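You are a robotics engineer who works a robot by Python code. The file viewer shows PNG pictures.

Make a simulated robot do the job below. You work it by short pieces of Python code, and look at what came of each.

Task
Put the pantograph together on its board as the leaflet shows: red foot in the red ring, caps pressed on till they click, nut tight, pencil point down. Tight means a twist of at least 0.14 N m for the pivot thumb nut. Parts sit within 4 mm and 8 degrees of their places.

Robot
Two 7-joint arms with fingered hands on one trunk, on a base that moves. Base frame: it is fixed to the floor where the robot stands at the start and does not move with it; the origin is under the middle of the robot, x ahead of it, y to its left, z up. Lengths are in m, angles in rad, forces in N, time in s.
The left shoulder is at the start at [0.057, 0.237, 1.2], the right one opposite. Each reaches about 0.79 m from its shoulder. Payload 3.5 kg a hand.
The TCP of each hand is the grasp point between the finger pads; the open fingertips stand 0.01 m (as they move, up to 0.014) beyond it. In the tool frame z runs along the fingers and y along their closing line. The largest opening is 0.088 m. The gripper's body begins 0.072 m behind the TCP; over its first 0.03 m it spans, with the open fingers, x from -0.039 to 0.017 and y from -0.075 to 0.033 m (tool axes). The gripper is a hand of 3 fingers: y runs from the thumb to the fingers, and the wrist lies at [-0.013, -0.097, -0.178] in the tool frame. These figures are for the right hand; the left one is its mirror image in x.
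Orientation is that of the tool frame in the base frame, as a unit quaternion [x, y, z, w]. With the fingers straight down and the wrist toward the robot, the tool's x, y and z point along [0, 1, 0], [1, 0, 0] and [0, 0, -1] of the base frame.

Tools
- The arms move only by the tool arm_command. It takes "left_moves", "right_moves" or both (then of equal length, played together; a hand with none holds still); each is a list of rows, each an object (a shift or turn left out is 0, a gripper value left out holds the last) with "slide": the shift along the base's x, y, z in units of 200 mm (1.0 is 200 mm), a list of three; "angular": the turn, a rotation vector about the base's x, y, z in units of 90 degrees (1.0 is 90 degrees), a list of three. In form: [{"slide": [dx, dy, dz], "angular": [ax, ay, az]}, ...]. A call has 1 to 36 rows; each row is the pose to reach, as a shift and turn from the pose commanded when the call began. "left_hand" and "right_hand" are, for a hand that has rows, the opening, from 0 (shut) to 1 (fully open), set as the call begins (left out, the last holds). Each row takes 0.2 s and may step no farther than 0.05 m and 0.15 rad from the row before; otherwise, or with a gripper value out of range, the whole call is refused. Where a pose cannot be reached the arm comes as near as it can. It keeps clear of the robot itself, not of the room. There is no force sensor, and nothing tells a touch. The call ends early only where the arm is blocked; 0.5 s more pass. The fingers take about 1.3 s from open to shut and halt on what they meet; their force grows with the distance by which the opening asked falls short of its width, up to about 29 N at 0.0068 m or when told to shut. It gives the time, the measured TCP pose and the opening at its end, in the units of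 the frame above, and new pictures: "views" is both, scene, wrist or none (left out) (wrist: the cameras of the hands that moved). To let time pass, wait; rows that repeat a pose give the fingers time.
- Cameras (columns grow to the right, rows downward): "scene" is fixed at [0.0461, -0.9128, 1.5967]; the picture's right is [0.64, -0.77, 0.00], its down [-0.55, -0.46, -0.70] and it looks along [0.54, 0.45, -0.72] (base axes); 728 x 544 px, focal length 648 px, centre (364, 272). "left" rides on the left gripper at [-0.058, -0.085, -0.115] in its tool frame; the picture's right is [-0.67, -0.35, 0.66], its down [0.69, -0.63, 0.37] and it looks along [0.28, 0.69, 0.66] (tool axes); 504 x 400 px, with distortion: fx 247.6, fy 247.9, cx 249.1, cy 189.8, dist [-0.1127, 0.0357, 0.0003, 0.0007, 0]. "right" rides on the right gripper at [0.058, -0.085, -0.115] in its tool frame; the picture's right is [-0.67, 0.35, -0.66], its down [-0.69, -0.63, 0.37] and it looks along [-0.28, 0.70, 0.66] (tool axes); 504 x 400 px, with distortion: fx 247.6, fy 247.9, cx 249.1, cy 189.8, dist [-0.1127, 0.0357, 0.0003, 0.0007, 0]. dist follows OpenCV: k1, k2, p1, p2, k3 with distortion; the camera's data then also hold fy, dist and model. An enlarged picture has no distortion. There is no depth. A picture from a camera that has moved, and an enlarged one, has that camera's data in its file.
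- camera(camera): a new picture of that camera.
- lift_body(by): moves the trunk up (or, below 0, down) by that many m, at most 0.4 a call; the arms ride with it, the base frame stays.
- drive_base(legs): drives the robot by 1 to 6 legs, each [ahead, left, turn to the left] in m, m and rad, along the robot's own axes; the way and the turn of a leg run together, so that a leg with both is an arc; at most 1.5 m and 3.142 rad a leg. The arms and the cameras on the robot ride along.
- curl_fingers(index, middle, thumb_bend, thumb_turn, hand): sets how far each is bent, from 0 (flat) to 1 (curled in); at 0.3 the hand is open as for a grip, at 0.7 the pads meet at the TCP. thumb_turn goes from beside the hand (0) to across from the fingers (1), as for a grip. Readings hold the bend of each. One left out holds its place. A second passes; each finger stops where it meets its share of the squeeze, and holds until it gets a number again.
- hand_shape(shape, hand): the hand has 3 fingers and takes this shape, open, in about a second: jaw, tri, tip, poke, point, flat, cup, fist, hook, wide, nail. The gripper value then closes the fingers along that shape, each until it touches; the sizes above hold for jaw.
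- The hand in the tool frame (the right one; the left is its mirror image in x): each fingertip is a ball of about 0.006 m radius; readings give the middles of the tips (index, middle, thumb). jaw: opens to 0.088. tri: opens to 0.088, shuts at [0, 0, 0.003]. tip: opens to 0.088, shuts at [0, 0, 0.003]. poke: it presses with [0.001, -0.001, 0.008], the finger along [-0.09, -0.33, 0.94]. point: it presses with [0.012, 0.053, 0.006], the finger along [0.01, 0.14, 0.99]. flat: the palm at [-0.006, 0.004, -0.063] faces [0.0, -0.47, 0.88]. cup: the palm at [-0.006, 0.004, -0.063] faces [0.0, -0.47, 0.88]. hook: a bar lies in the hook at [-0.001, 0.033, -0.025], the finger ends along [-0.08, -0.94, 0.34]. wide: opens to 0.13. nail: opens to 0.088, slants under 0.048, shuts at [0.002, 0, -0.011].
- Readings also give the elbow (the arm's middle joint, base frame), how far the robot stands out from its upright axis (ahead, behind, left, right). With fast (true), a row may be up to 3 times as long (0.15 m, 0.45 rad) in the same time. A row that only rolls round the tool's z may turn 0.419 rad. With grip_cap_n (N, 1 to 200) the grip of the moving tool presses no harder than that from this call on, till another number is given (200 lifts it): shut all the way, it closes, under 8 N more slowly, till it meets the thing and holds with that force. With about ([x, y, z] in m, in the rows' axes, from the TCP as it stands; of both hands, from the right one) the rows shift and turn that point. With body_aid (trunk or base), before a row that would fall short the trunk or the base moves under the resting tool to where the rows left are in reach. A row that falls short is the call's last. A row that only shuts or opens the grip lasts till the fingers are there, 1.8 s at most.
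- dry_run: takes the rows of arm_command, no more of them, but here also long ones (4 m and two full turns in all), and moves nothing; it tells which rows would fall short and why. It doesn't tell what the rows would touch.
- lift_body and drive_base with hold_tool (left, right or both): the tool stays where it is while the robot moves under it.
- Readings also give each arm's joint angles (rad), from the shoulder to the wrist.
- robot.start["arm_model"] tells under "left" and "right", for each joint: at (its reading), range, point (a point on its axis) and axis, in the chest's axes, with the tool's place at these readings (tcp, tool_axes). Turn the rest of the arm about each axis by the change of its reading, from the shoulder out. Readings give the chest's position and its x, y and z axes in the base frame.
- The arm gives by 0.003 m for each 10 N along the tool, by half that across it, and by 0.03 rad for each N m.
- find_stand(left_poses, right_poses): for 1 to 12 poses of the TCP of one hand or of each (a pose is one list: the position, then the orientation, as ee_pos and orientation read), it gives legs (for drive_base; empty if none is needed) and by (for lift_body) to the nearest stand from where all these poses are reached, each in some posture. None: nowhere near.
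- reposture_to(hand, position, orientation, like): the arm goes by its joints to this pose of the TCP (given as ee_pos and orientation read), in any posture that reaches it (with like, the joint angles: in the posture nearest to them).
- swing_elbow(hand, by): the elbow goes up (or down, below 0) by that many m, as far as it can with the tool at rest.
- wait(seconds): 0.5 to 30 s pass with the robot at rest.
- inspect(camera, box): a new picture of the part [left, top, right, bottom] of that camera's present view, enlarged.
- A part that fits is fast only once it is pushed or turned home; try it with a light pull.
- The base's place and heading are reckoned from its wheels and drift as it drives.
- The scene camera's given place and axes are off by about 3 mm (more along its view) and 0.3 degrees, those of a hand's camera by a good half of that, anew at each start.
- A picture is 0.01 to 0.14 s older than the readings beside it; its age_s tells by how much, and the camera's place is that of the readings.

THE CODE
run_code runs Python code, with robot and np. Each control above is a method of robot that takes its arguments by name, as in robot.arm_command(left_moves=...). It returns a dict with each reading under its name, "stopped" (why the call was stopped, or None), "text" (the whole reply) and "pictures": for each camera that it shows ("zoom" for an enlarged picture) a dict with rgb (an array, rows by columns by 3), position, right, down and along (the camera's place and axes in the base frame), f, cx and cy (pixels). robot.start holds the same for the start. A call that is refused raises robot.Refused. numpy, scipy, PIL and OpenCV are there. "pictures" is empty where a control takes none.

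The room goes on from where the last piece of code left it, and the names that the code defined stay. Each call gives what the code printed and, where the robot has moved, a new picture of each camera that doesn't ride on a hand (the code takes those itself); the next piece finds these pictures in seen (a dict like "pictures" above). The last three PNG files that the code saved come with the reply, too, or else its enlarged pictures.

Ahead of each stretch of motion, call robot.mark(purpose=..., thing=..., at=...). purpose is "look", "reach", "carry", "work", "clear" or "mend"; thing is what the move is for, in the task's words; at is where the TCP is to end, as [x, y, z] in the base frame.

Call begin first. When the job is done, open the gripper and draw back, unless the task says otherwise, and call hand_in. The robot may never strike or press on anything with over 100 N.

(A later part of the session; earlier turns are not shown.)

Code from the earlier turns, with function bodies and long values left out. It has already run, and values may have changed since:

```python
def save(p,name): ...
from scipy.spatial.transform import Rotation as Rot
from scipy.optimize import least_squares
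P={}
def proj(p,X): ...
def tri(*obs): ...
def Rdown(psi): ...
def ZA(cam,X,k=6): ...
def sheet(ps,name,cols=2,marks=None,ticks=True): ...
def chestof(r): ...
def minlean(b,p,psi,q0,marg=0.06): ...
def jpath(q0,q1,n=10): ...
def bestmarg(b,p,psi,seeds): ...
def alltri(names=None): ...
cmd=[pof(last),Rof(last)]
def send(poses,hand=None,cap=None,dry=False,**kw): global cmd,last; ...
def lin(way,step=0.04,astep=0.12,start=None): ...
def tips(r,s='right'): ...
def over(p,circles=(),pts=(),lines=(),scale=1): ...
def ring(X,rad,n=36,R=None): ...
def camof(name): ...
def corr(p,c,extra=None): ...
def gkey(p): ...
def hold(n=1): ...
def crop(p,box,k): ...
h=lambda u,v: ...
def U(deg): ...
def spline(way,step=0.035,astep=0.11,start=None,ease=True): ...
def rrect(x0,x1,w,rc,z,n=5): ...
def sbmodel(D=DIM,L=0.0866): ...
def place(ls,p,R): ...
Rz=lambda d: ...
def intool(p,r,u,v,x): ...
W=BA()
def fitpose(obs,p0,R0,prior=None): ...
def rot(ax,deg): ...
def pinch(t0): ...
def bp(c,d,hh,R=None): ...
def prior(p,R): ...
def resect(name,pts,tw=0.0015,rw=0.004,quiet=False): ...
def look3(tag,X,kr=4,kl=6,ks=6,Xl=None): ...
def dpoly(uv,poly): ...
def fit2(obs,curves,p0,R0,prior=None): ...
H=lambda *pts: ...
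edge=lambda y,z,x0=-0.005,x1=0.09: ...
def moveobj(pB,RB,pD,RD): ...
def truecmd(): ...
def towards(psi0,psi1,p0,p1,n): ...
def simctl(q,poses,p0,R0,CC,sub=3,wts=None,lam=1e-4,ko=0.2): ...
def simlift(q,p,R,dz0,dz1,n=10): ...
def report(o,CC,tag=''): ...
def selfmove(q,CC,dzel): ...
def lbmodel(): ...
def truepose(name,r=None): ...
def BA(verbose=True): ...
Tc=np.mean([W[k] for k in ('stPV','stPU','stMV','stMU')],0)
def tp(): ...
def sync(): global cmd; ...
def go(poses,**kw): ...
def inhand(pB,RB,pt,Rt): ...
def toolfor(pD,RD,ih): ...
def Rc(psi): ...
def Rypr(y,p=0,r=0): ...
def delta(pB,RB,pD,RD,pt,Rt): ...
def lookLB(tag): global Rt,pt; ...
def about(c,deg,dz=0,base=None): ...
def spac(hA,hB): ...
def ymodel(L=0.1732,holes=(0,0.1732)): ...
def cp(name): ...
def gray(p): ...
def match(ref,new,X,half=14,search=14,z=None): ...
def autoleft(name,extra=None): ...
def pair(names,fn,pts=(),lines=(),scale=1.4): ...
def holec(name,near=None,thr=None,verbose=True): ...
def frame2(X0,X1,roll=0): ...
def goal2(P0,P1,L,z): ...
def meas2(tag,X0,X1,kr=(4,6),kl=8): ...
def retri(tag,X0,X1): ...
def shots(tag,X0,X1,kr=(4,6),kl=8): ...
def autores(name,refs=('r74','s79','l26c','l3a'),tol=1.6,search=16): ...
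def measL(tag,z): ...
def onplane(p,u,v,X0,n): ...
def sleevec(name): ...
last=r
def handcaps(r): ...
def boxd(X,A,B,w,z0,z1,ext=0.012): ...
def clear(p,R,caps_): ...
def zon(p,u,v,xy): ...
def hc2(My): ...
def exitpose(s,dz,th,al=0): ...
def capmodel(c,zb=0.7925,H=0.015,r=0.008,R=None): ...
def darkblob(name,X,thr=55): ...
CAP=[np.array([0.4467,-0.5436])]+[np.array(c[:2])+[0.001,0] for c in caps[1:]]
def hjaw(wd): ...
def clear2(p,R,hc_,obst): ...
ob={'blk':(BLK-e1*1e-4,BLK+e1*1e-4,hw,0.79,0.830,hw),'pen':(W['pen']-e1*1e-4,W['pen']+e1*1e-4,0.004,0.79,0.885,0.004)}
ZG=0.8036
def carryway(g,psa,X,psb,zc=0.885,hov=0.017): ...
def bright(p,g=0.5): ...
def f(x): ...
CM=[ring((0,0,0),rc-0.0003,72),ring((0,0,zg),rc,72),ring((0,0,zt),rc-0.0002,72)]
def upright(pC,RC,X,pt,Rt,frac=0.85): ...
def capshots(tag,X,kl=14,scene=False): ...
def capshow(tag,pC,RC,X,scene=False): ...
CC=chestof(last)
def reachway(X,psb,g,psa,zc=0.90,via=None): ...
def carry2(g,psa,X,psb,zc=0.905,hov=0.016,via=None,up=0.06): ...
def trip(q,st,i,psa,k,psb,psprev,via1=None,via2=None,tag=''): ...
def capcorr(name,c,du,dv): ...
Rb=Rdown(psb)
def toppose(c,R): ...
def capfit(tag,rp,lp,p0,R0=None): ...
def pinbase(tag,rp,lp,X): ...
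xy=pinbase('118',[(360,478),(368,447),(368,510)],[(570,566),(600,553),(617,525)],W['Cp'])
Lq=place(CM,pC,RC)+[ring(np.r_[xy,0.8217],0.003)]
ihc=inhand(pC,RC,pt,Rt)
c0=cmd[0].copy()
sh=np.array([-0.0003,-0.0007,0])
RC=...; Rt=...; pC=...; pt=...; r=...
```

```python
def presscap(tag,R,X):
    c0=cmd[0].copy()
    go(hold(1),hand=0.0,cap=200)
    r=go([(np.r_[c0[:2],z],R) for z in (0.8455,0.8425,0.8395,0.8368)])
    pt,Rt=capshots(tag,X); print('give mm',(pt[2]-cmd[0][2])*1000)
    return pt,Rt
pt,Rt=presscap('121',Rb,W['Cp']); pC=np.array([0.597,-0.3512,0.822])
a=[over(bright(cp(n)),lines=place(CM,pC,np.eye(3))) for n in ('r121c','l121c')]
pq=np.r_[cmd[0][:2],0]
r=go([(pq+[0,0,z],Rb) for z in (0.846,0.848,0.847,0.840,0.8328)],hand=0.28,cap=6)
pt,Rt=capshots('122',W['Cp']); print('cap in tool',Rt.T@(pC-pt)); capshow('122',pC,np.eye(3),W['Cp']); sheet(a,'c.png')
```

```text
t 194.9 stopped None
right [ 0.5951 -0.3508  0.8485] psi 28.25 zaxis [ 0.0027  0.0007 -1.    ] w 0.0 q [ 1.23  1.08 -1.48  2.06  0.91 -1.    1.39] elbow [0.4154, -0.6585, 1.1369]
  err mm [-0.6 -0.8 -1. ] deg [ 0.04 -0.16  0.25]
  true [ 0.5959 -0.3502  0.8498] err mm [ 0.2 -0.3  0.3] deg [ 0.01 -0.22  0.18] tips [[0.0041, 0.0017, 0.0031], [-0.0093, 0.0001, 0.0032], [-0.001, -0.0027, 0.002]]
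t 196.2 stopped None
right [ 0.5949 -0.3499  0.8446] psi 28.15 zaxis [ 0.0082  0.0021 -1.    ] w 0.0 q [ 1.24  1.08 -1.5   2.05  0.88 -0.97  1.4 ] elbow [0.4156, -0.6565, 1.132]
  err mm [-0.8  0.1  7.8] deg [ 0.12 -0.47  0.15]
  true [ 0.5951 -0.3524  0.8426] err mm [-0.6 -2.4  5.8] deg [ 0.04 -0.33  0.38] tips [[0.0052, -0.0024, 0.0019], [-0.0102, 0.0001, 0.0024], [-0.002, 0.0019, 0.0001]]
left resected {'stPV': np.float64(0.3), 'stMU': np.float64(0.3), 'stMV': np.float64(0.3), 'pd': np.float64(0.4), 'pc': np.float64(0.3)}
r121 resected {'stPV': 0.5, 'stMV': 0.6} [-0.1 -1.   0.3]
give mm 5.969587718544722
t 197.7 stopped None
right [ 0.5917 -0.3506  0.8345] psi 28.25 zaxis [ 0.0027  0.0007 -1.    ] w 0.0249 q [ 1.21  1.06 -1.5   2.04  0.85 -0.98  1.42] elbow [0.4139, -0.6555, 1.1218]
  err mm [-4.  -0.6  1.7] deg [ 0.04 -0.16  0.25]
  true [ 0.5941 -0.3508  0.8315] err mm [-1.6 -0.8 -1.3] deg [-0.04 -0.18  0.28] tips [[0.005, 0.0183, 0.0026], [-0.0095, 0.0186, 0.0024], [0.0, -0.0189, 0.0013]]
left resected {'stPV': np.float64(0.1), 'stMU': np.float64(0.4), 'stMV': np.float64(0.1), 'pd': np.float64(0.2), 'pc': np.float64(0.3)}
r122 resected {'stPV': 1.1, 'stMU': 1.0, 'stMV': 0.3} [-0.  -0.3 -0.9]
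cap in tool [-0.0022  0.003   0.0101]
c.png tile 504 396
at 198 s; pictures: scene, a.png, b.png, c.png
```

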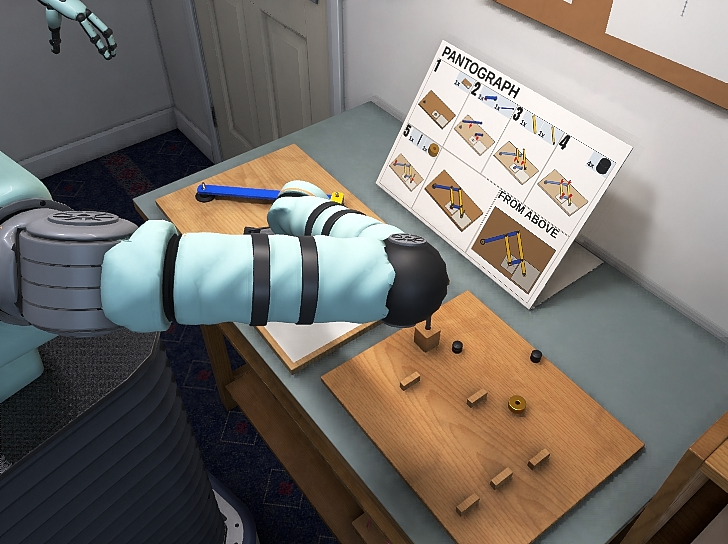

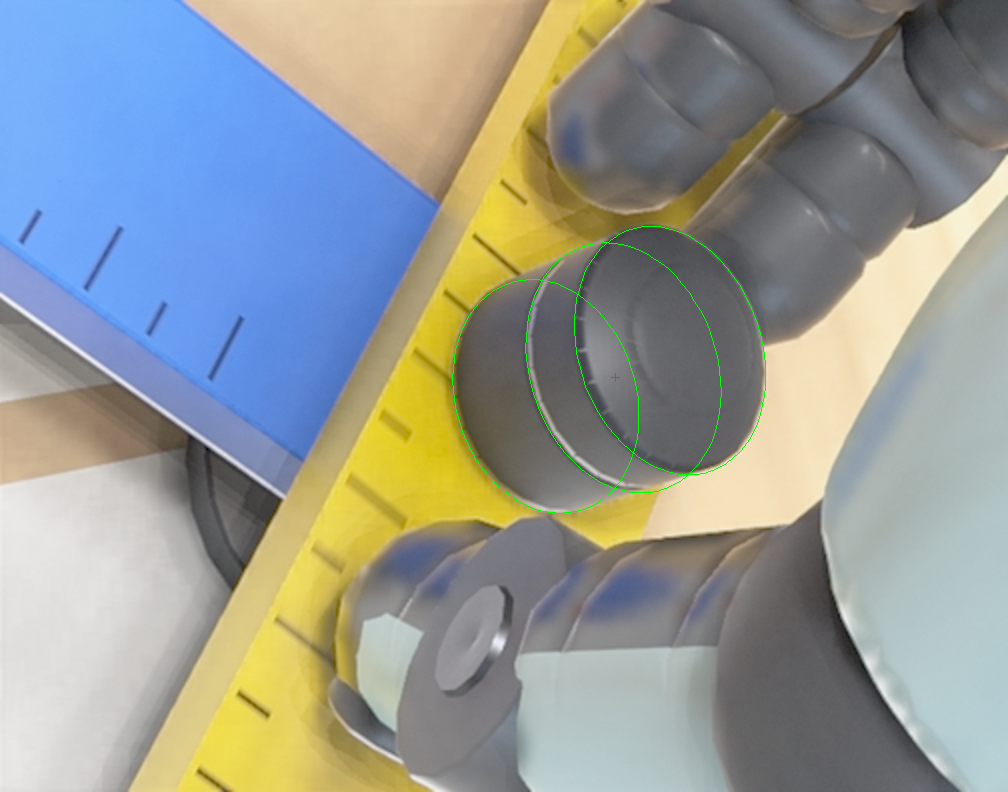

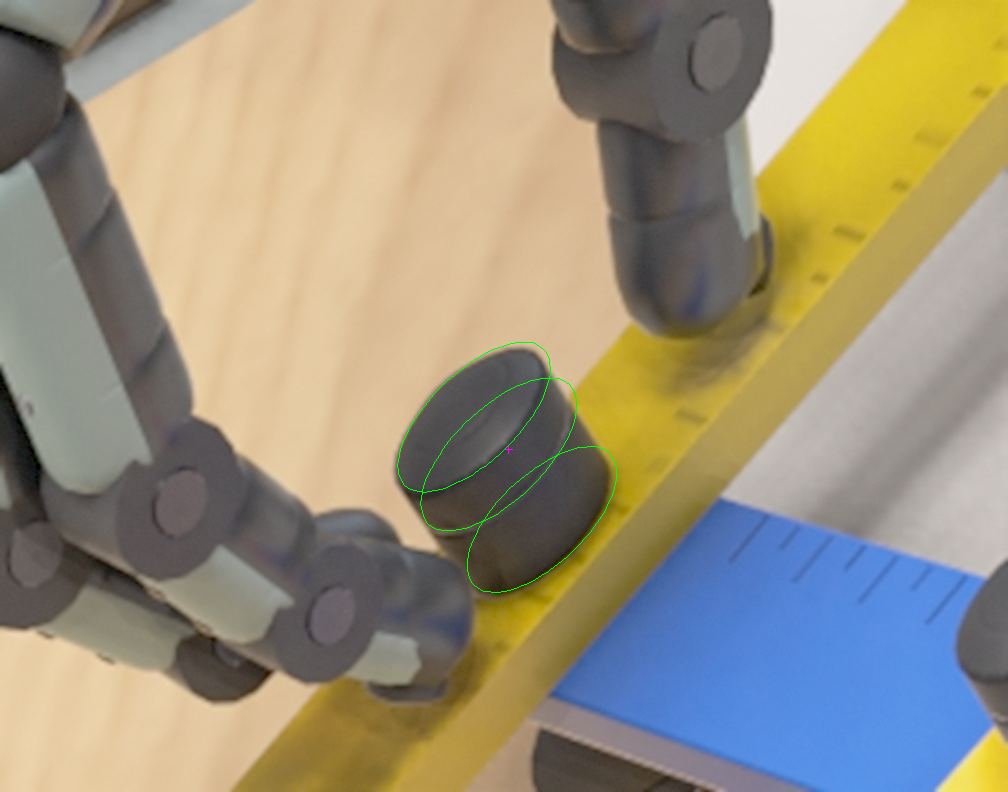

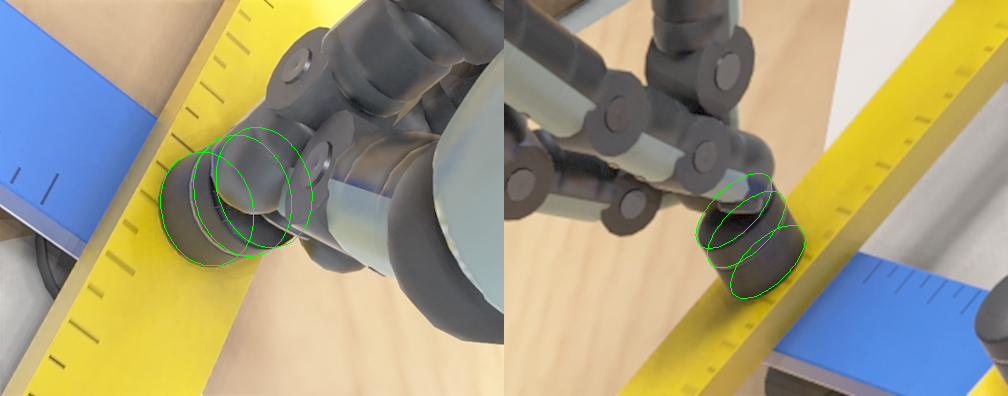

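```python
def pulltest(tag,R,X,d,dz=0.003,kl=10):
    c0=cmd[0]+d
    go([(c0,R)]*1+[(c0,R)]*3,hand=0.0,cap=6)
    P['l'+tag+'a']=ZA('left',X+[0,0,-0.012],kl); P['r'+tag+'a']=ZA('right',X+[0,0,-0.015],3.5)
    go([(c0+[0,0,dz],R)])
    P['l'+tag+'b']=ZA('left',X+[0,0,-0.012],kl); P['r'+tag+'b']=ZA('right',X+[0,0,-0.015],3.5)
    sheet([bright(P[n],0.7) for n in ('l'+tag+'a','l'+tag+'b','r'+tag+'a','r'+tag+'b')],'a.png'); return c0
c0=pulltest('123',Rb,W['Cp'],Rb@[0,0.002,0]+[0,0,0.0005])
```

```text
t 199.0 stopped None
right [ 0.5949 -0.35    0.833 ] psi 28.25 zaxis [ 0.0027  0.0007 -1.    ] w 0.0107 q [ 1.22  1.06 -1.5   2.04  0.86 -0.97  1.41] elbow [0.4147, -0.6534, 1.1244]
  err mm [-2.6 -1.  -0.3] deg [ 0.04 -0.16  0.25]
  true [ 0.5964 -0.3505  0.8335] err mm [-1.  -1.5  0.2] deg [-0.05 -0.16  0.33] tips [[0.0049, 0.0101, 0.0028], [-0.0094, 0.0111, 0.0034], [0.0002, -0.0112, 0.0021]]
t 199.5 stopped None
right [ 0.5958 -0.3498  0.8366] psi 28.25 zaxis [ 0.0027  0.0007 -1.    ] w 0.01 q [ 1.23  1.06 -1.5   2.04  0.87 -0.98  1.41] elbow [0.4145, -0.6566, 1.1278]
  err mm [-1.7 -0.8  0.3] deg [ 0.04 -0.16  0.25]
  true [ 0.5975 -0.3509  0.8371] err mm [ 0.  -1.9  0.8] deg [-0.12 -0.24  0.23] tips [[0.0049, 0.0101, 0.0028], [-0.0083, 0.0097, 0.0031], [0.0001, -0.0126, 0.0032]]
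a.png tile 504 396
at 200 s; pictures: scene, a.png
```

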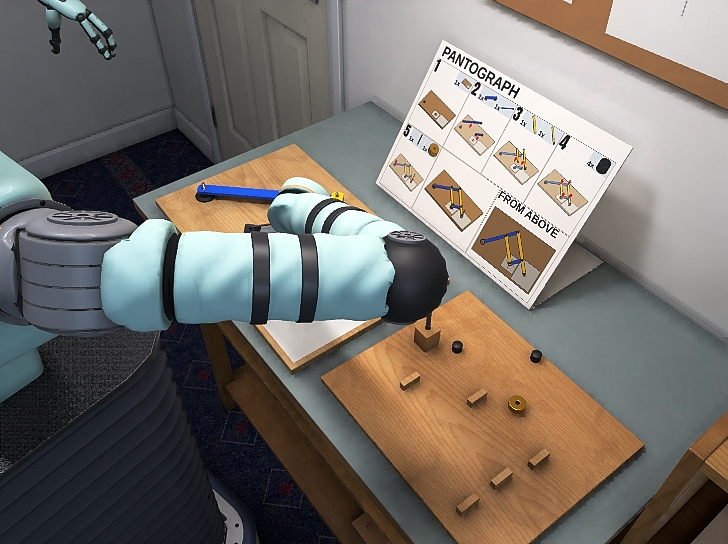

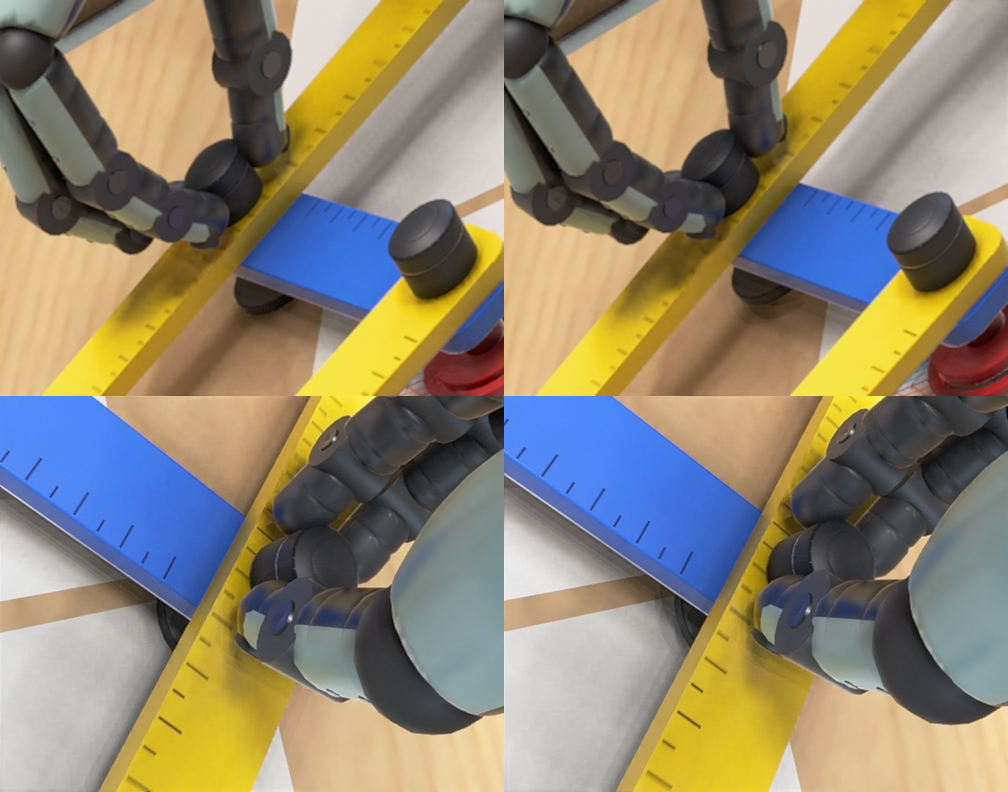

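```python
go([(c0+[0,0,-0.0003],Rb)])
robot.mark(purpose='clear',thing='second cap',at=[float(cmd[0][0]),float(cmd[0][1]),0.858])
r=go(hold(1),hand=0.33)
psa=12; Ra=Rdown(psa); g=np.r_[CAP[2]+[0.0005,0],ZG-0.0005]+Ra@[0.002,0,0]
way=[(np.r_[cmd[0][:2],0.862],Rb,0.018),((0.635,-0.50,0.905),Rdown(18)),((0.635,-0.60,0.905),Ra),(g+[0.004,-0.004,0.065],Ra),(g+[0,0,0.022],Ra,0.02)]
ps=spline(way); cl=[clear2(p_,R_,hjaw(0.03),ob) for p_,R_ in ps]; print({o_:min(c[o_] for c in cl) for o_ in ob})
report(simctl(np.array(last['right_joint angles']),ps,cmd[0],cmd[1],chestof(last)),CC)
t=send(ps,dry=True)
if 'every row' in t and min(c['pen'][0] for c in cl)>10:
    robot.mark(purpose='reach',thing='third cap',at=[float(v) for v in g])
    r=go(ps)
    P['r124']=ZA('right',np.r_[CAP[2],0.81],3)
    save(over(cp('r124'),lines=place(CM,np.r_[CAP[2],0.7925],np.eye(3)),scale=2),'a.png')
    P['l124']=ZA('left',Tc,6); autoleft('l124'); P['l124A']=ZA('left',W['Ap'],16); P['s124A']=ZA('scene',W['Ap'],16)
    sheet([over(cp(n),pts=[W['Ap']]) for n in ('s124A','l124A')],'b.png')
    P['s124T']=ZA('scene',Tc+[0.02,-0.03,0.01],7); save(P['s124T'],'c.png')
```

```text
t 200.1 stopped None
right [ 0.5936 -0.3499  0.8327] psi 28.25 zaxis [ 0.0027  0.0007 -1.    ] w 0.01 q [ 1.22  1.06 -1.5   2.03  0.86 -0.97  1.41] elbow [0.4144, -0.6546, 1.1227]
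  err mm [-3.9 -0.9 -0.3] deg [ 0.04 -0.16  0.25]
  true [ 0.597  -0.3495  0.8337] err mm [-0.5 -0.5  0.7] deg [-0.04 -0.19  0.25] tips [[0.0049, 0.0101, 0.0028], [-0.0083, 0.0097, 0.0031], [0.0001, -0.0126, 0.0032]]
t 201.7 stopped None
right [ 0.5938 -0.35    0.8328] psi 28.25 zaxis [ 0.0027  0.0007 -1.    ] w 0.0258 q [ 1.22  1.06 -1.5   2.03  0.86 -0.97  1.41] elbow [0.4144, -0.6546, 1.1227]
  err mm [-3.7 -1.  -0.2] deg [ 0.04 -0.16  0.25]
  true [ 0.5972 -0.3496  0.8338] err mm [-0.2 -0.5  0.8] deg [-0.05 -0.21  0.23] tips [[0.0064, 0.0206, 0.0032], [-0.0087, 0.0199, 0.0046], [0.0, -0.0207, 0.0036]]
{'blk': (24.1, 'th1'), 'pen': (18.3, 'th1')}
 end [ 1.08  1.56 -1.57  1.77  1.12 -0.34  0.78] maxerr 0.000 minmarg [1.64 0.93 0.96 0.42 1.44 1.85 1.59] maxstep 0.12 elbow z min 1.14
13 every row is in reach
right fingertips at the last pose, as now bent (base frame): [[0.628, -0.62, 0.821], [0.631, -0.635, 0.822], [0.589, -0.635, 0.823]]
t 205.5 stopped None
right [ 0.6097 -0.629   0.8269] psi 11.93 zaxis [-0.0016  0.0013 -1.    ] w 0.026 q [ 1.1   1.56 -1.59  1.78  1.12 -0.35  0.8 ] elbow [0.3004, -0.7342, 1.1859]
  err mm [-0.5  0.2  1.8] deg [ 0.07  0.09 -0.07]
  true [ 0.6102 -0.629   0.8259] err mm [-0.1  0.1  0.8] deg [ 0.07  0.07 -0.07] tips [[0.0064, 0.0206, 0.0032], [-0.0087, 0.0199, 0.0046], [0.0, -0.0207, 0.0036]]
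left resected {'stPV': np.float64(0.3), 'stMU': np.float64(0.1), 'stMV': np.float64(0.2), 'pd': np.float64(0.0), 'pc': np.float64(0.4)}
b.png tile 728 544
at 206 s; pictures: scene, a.png, b.png, c.png
```

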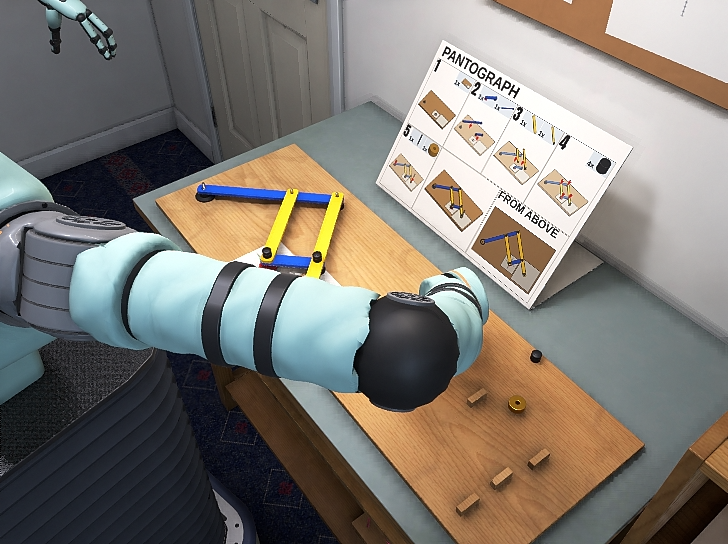

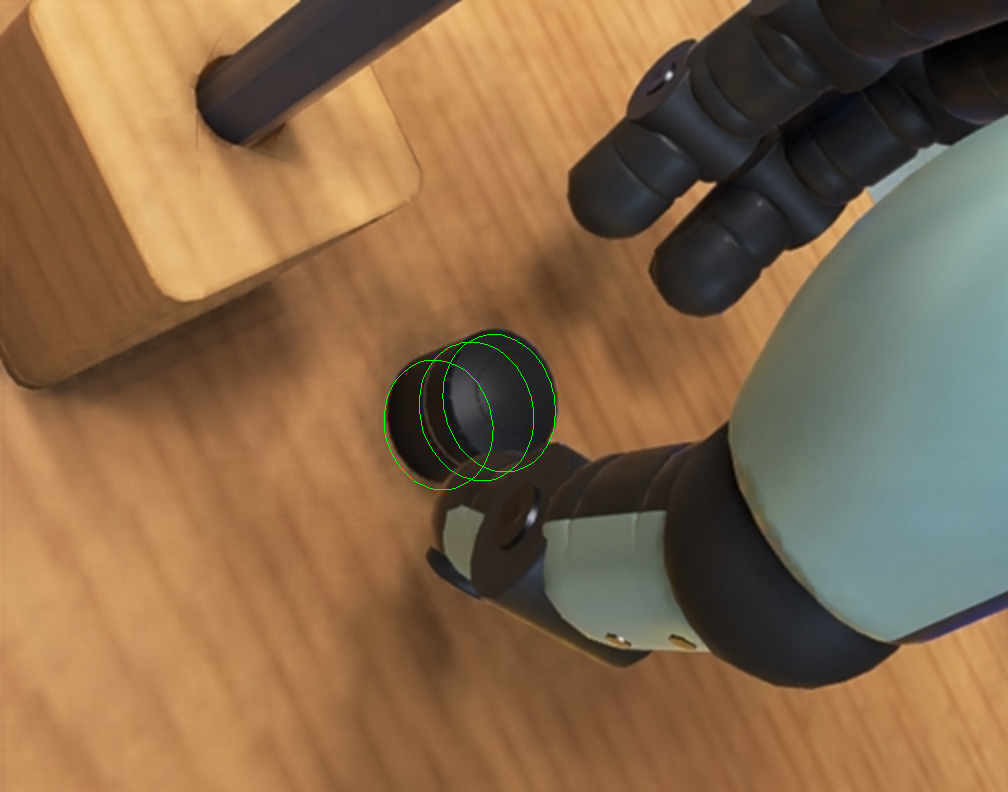

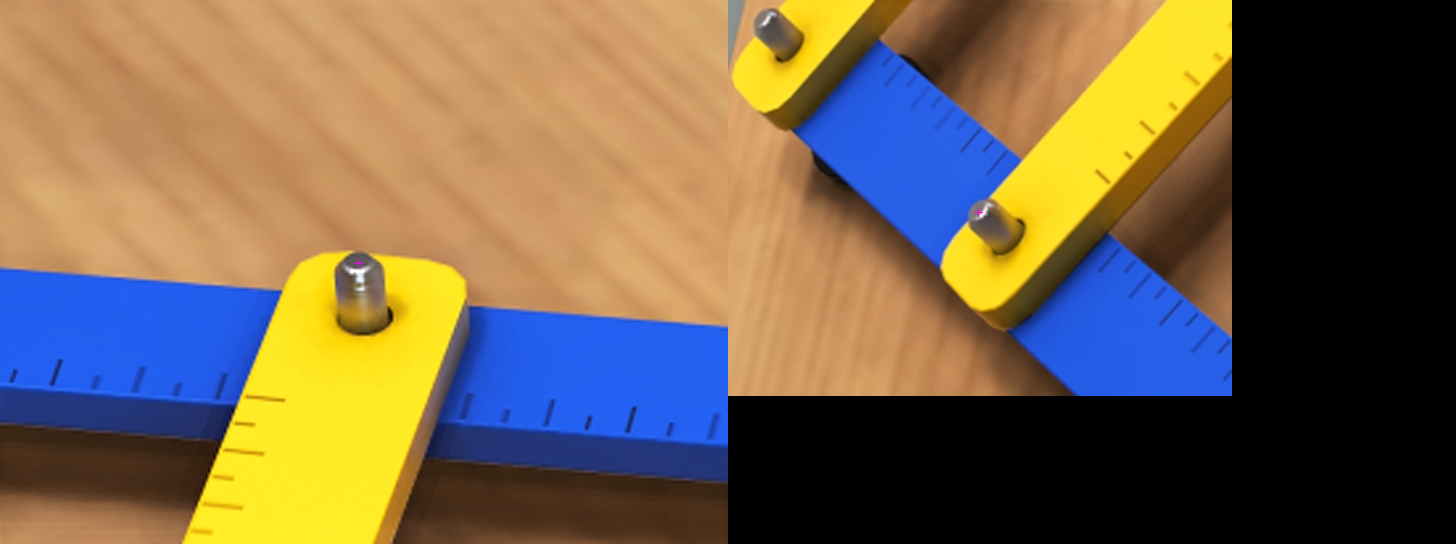

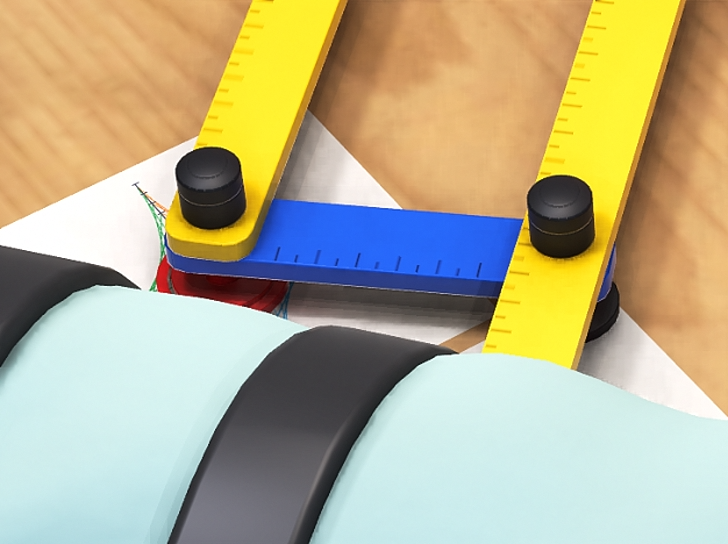

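```python
t=tri((cp('s124A'),359,261),(cp('l124A'),980-728,209)); print(t); W['Ap']=np.r_[t[0][:2],0.8298]
def pickcap(g,Ra,c,tag):
    r=go([(g+[0,0,0.011],Ra),(g+[0,0,0.004],Ra),(g,Ra)])
    P['r'+tag]=ZA('right',np.r_[c,0.802],4); pt,Rt=truepose('r'+tag)
    a=over(cp('r'+tag),lines=place(CM,np.r_[c,0.7925],np.eye(3))); ok=abs(pt[2]-ZG)<0.0018
    if ok: r=go(hold(1),hand=0.0,cap=7)
    P['r'+tag+'b']=ZA('right',np.r_[c,0.802],4)
    sheet([a,over(bright(cp('r'+tag+'b')),lines=place(CM,np.r_[c,0.7925],np.eye(3)))],'c.png')
    return ok and 0.007<r['right_grip_width']<0.013
g=g+[0.0003,0.0003,0]
if pickcap(g,Ra,CAP[2]+[0.0005,0],'125'):
    psb=25; Rb=Rdown(psb); XT=W['Ap']+Rb@[0.002,0,0]
    way=[(g+[0.002,-0.002,0.035],Ra,0.015),((0.632,-0.625,0.895),Ra),((0.665,-0.50,0.905),Rdown(16)),(XT+[-0.003,-0.025,0.045],Rdown(psb-1)),(XT+[0,0,0.0155],Rb,0.02)]
    ps=spline(way,step=0.04); cl=[clear2(p_,R_,hjaw(0.016),ob) for p_,R_ in ps]; print({o_:min(c[o_] for c in cl) for o_ in ob})
    t=send(ps,dry=True)
    if 'every row' in t and min(c['pen'][0] for c in cl)>10:
        robot.mark(purpose='carry',thing='third cap',at=[float(XT[0]),float(XT[1]),0.835])
        r=go(ps)
        pt,Rt=capshots('126',W['Ap']+[0,0,0.006],scene=True); pC,RC=pt+Rt@[-0.002,0,0.011],np.eye(3); capshow('126',pC,RC,W['Ap'])
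```

```text
(array([ 0.6991, -0.1913,  0.8303]), [0.0002, 0.0002])
t 206.6 stopped None
right [ 0.6092 -0.6305  0.8024] psi 11.93 zaxis [-0.0016  0.0013 -1.    ] w 0.026 q [ 1.04  1.52 -1.56  1.74  1.03 -0.33  0.85] elbow [0.3088, -0.7369, 1.1712]
  err mm [-1.3 -1.6 -0.7] deg [ 0.07  0.09 -0.07]
  true [ 0.6094 -0.6304  0.8033] err mm [-1.1 -1.5  0.2] deg [ 0.    0.1  -0.02] tips [[0.0064, 0.0206, 0.0032], [-0.0087, 0.0199, 0.0046], [0.0, -0.0207, 0.0036]]
t 207.9 stopped None
right [ 0.6092 -0.6306  0.8025] psi 11.93 zaxis [-0.0016  0.0013 -1.    ] w 0.0077 q [ 1.04  1.52 -1.56  1.74  1.03 -0.33  0.85] elbow [0.3088, -0.7369, 1.1712]
  err mm [-1.3 -1.7 -0.6] deg [ 0.07  0.09 -0.07]
  true [ 0.6095 -0.6305  0.8034] err mm [-1.1 -1.6  0.3] deg [-0.    0.09 -0.  ] tips [[0.0047, 0.0105, 0.0028], [-0.0104, 0.0111, 0.0026], [0.0003, -0.0099, 0.003]]
c.png tile 504 396
{'blk': (22.0, 'Id'), 'pen': (24.6, 'palm1')}
17 every row is in reach
right fingertips at the last pose, as now bent (base frame): [[0.704, -0.182, 0.843], [0.712, -0.195, 0.843], [0.688, -0.195, 0.843]]
t 212.3 stopped None
right [ 0.6981 -0.1906  0.8457] psi 24.65 zaxis [-0.0028 -0.0006 -1.    ] w 0.0069 q [ 1.46  0.49 -1.52  1.4   1.12 -1.01  1.36] elbow [0.4925, -0.4884, 1.1164]
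  err mm [-0.2 -1.1  0.4] deg [-0.04  0.16 -0.35]
  true [ 0.6975 -0.1895  0.8457] err mm [-0.8 -0.   0.4] deg [-0.06  0.17 -0.33] tips [[0.0052, 0.0077, 0.0032], [-0.0082, 0.0116, 0.0036], [-0.0009, -0.0098, 0.0025]]
left resected {'stMU': np.float64(0.0), 'stMV': np.float64(0.2), 'pd': np.float64(0.2), 'pc': np.float64(0.1)}
autores failed
at 212 s; pictures: scene, c.png, a.png, b.png
```

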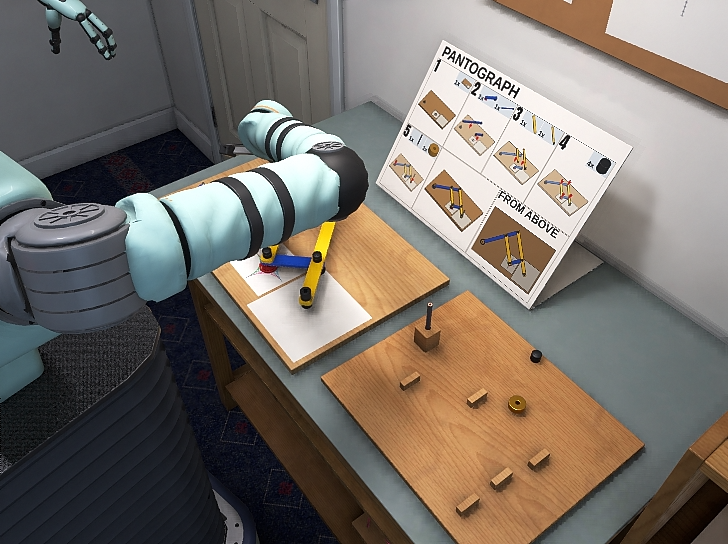

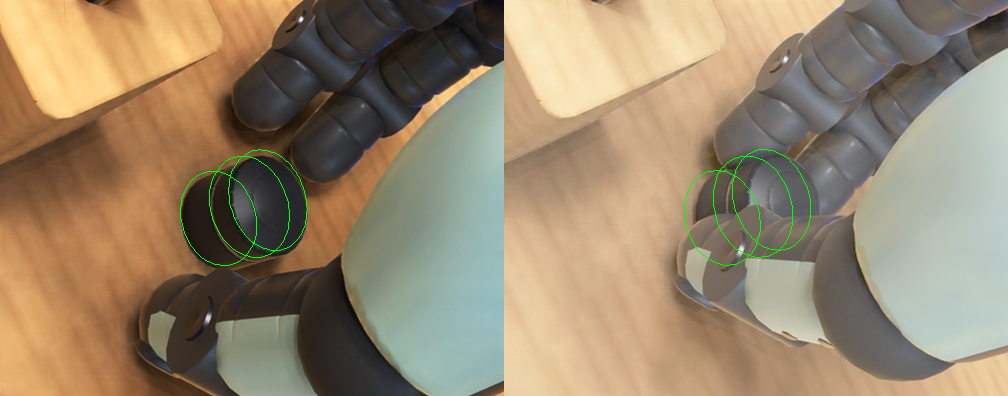

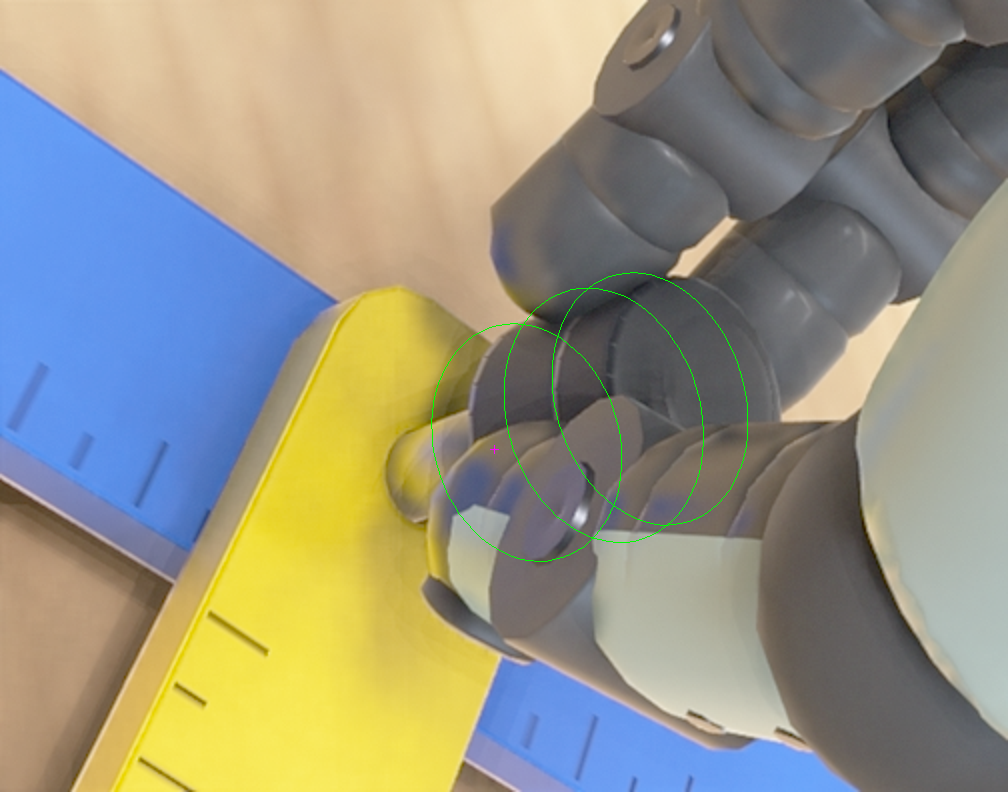

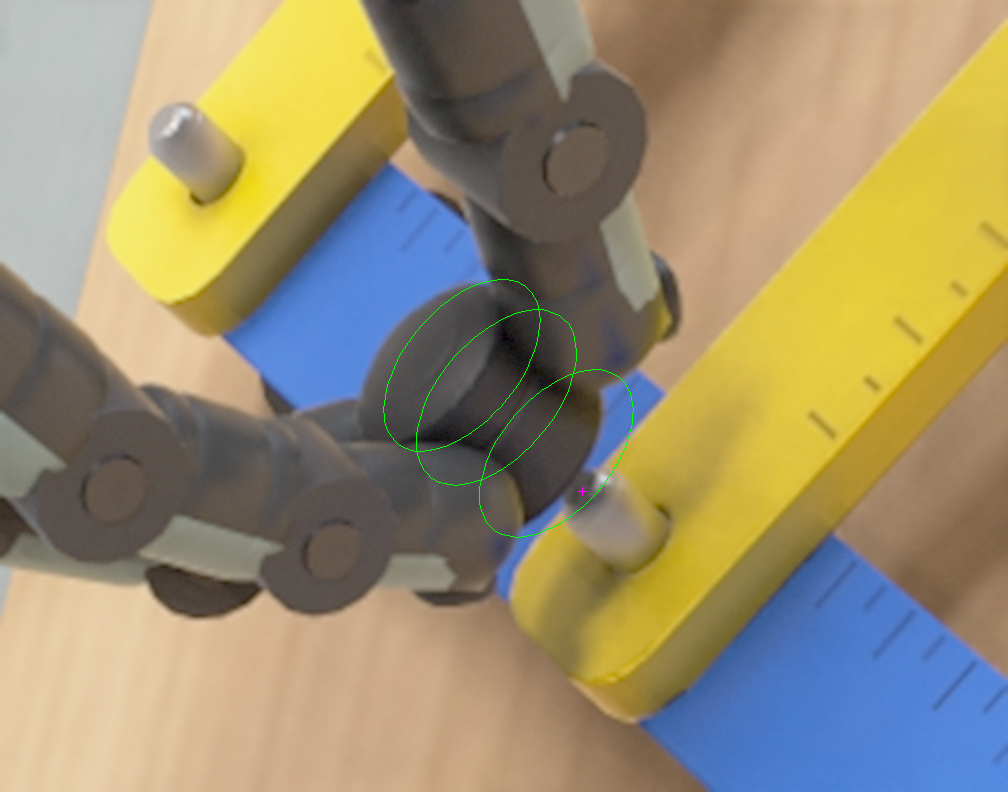

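```python
pC,RC=capfit('126',[[(469,420),(475,380),(495,340),(520,320)],[(556,410),(557,365),(575,320)],[(613,385),(618,335),(637,293),(680,275),(735,305),(770,370),(780,412)]],
   [[(601,410),(590,455),(560,495),(530,520)],[(545,375),(520,410),(495,440)],[(480,281),(440,292),(395,330),(366,380),(362,420),(500,330),(480,380),(440,425)]],pC)
print('tilt',np.degrees(RC[:2,2]))
xy=pinbase('126',[(386,470),(395,440),(395,503)],[(622,573),(650,558),(667,525)],W['Ap']); print('off',(pC[:2]-xy)*1000,W['Ap']); ihc=inhand(pC,RC,pt,Rt)
Lq=place(CM,pC,RC)+[ring(np.r_[xy,0.8217],0.003)]
save(over(bright(cp('r126c')),lines=Lq,scale=2),'a.png');save(over(bright(cp('l126c')),lines=Lq,scale=2),'b.png')
```

```text
res [ 0.3 -0.   0.4  1.2 -0.4 -0.1 -0.6 -1.8 -1.5  0.6  0.5 -0.4 -1.   0.  -2.3 -0.4 -0.8 -1.2  3.9  0.5 -0.  -0.3  0.5  1.3  0.3 -2.2 -0.4  1.3  1.5]
pose [ 0.7003 -0.192   0.8351] yaw,pitch,roll [1.37 4.18 4.92]
tilt [ 4.2795 -4.8139]
pin [ 0.6989 -0.1912] [ 0.7  1.6  1.2 -0.5 -3.1 -2.1]
off [ 1.4301 -0.7968] [ 0.6991 -0.1913  0.8298]
in hand: origin [-0.0035  0.0016  0.0106] x axis [-0.3944  0.9163  0.07  ] z axis [-0.1072  0.0298 -0.9938]
at 212 s; pictures: a.png, b.png
```

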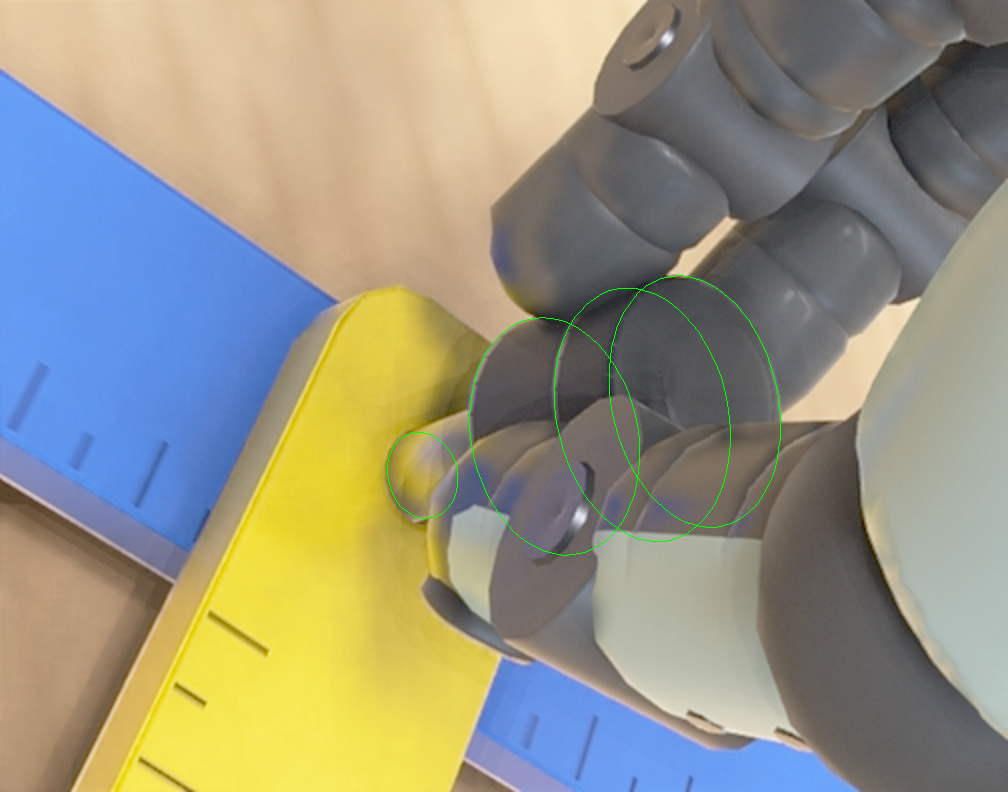

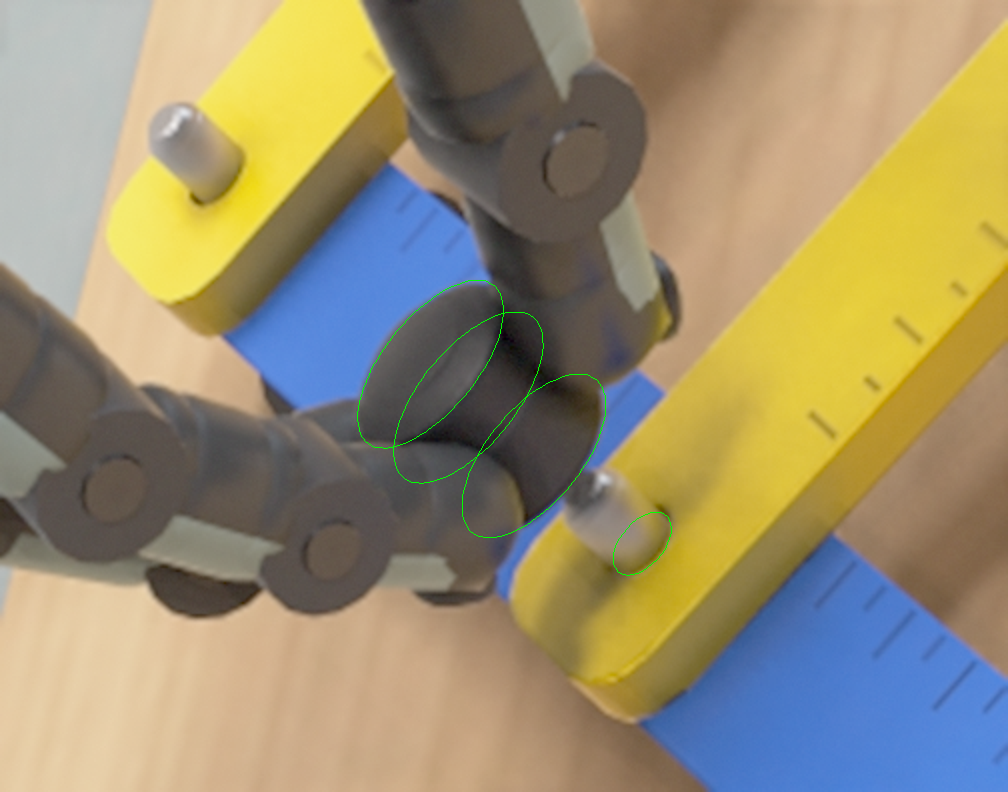

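```python
W['Ap']=np.r_[(xy+W['Ap'][:2])/2,0.8298]
def setcap(tag,k,pC,RC,pt,Rt,ihc,frac=0.75):
    pn,Rn=upright(pC,RC,W[k]+[0,0,0.0025],pt,Rt,frac=frac)
    go(lin([(pn,Rn)],astep=0.06))
    pt,Rt=capshots(tag+'h',W[k]); pC,RC=pt+Rt@ihc[0],Rt@ihc[1]; e=pC-W[k]; print('pred off',e*1000)
    a=[over(bright(cp(n)),lines=place(CM,pC,RC)+[ring(W[k]-[0,0,0.0081],0.003)]) for n in ('r'+tag+'hc','l'+tag+'hc')]
    if np.linalg.norm(e[:2])<0.0016:
        c0=cmd[0].copy(); sh=-np.r_[e[:2],0]*0.6; D=e[2]+0.0056
        go([(c0+sh+[0,0,-z*D],cmd[1]) for z in (0.3,0.65,1)])
        pt,Rt=capshots(tag,W[k]); pC,RC=pt+Rt@ihc[0],Rt@ihc[1]; print('pred',pC)
        a+=[over(bright(cp(n)),lines=place(CM,pC,RC)) for n in ('r'+tag+'c','l'+tag+'c')]
    sheet(a,'a.png'); return pC,RC,pt,Rt
pC,RC,pt,Rt=setcap('127','Ap',pC,RC,pt,Rt,ihc)
```

```text
t 213.2 stopped None
right [ 0.6952 -0.19    0.8432] psi 24.89 zaxis [ 0.0511 -0.0611 -0.9968] w 0.0066 q [ 1.48  0.46 -1.56  1.41  1.07 -1.07  1.44] elbow [0.4902, -0.4814, 1.1206]
  err mm [-1.2 -1.9  1. ] deg [ 0.12  0.28 -0.16]
  true [ 0.695  -0.1897  0.8442] err mm [-1.3 -1.6  2. ] deg [-0.18  0.32 -0.14] tips [[0.0045, 0.0078, 0.0037], [-0.0082, 0.0116, 0.0036], [-0.0009, -0.0098, 0.0025]]
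left resected {'stPV': np.float64(0.2), 'stMU': np.float64(0.1), 'stMV': np.float64(0.2), 'pd': np.float64(0.2), 'pc': np.float64(0.0)}
autores failed
pred off [-0.552 -1.634  4.05 ]
a.png tile 504 396
at 213 s; pictures: scene, a.png
```

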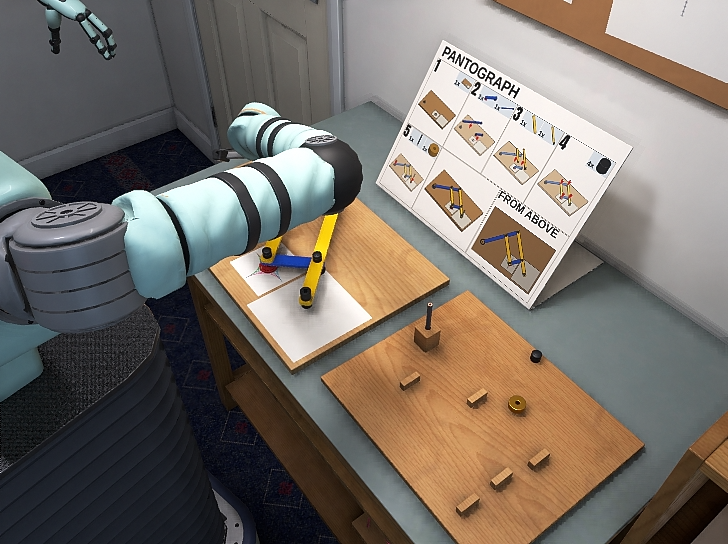

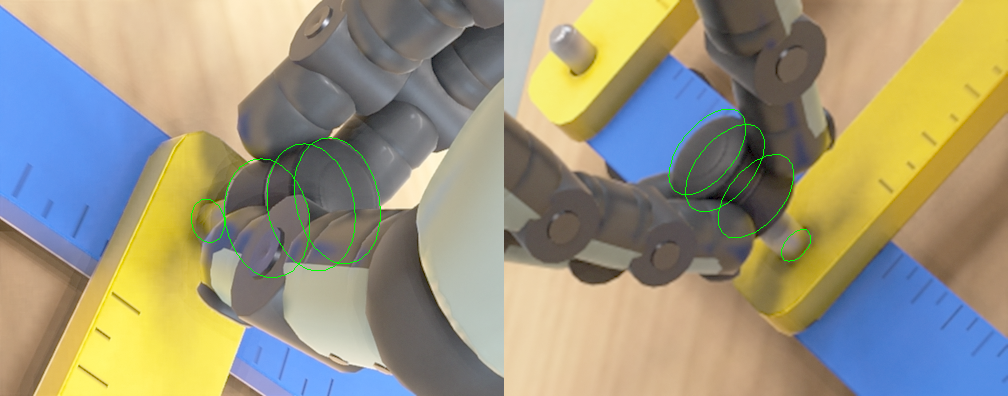

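```python
Lq=place(CM,pC,RC)+[ring(W['Ap']-[0,0,0.0081],0.003)]
save(over(bright(cp('r127hc')),lines=Lq,scale=2),'a.png');save(over(bright(cp('l127hc')),lines=Lq,scale=2),'b.png')
```

```text
at 213 s; pictures: a.png, b.png
```

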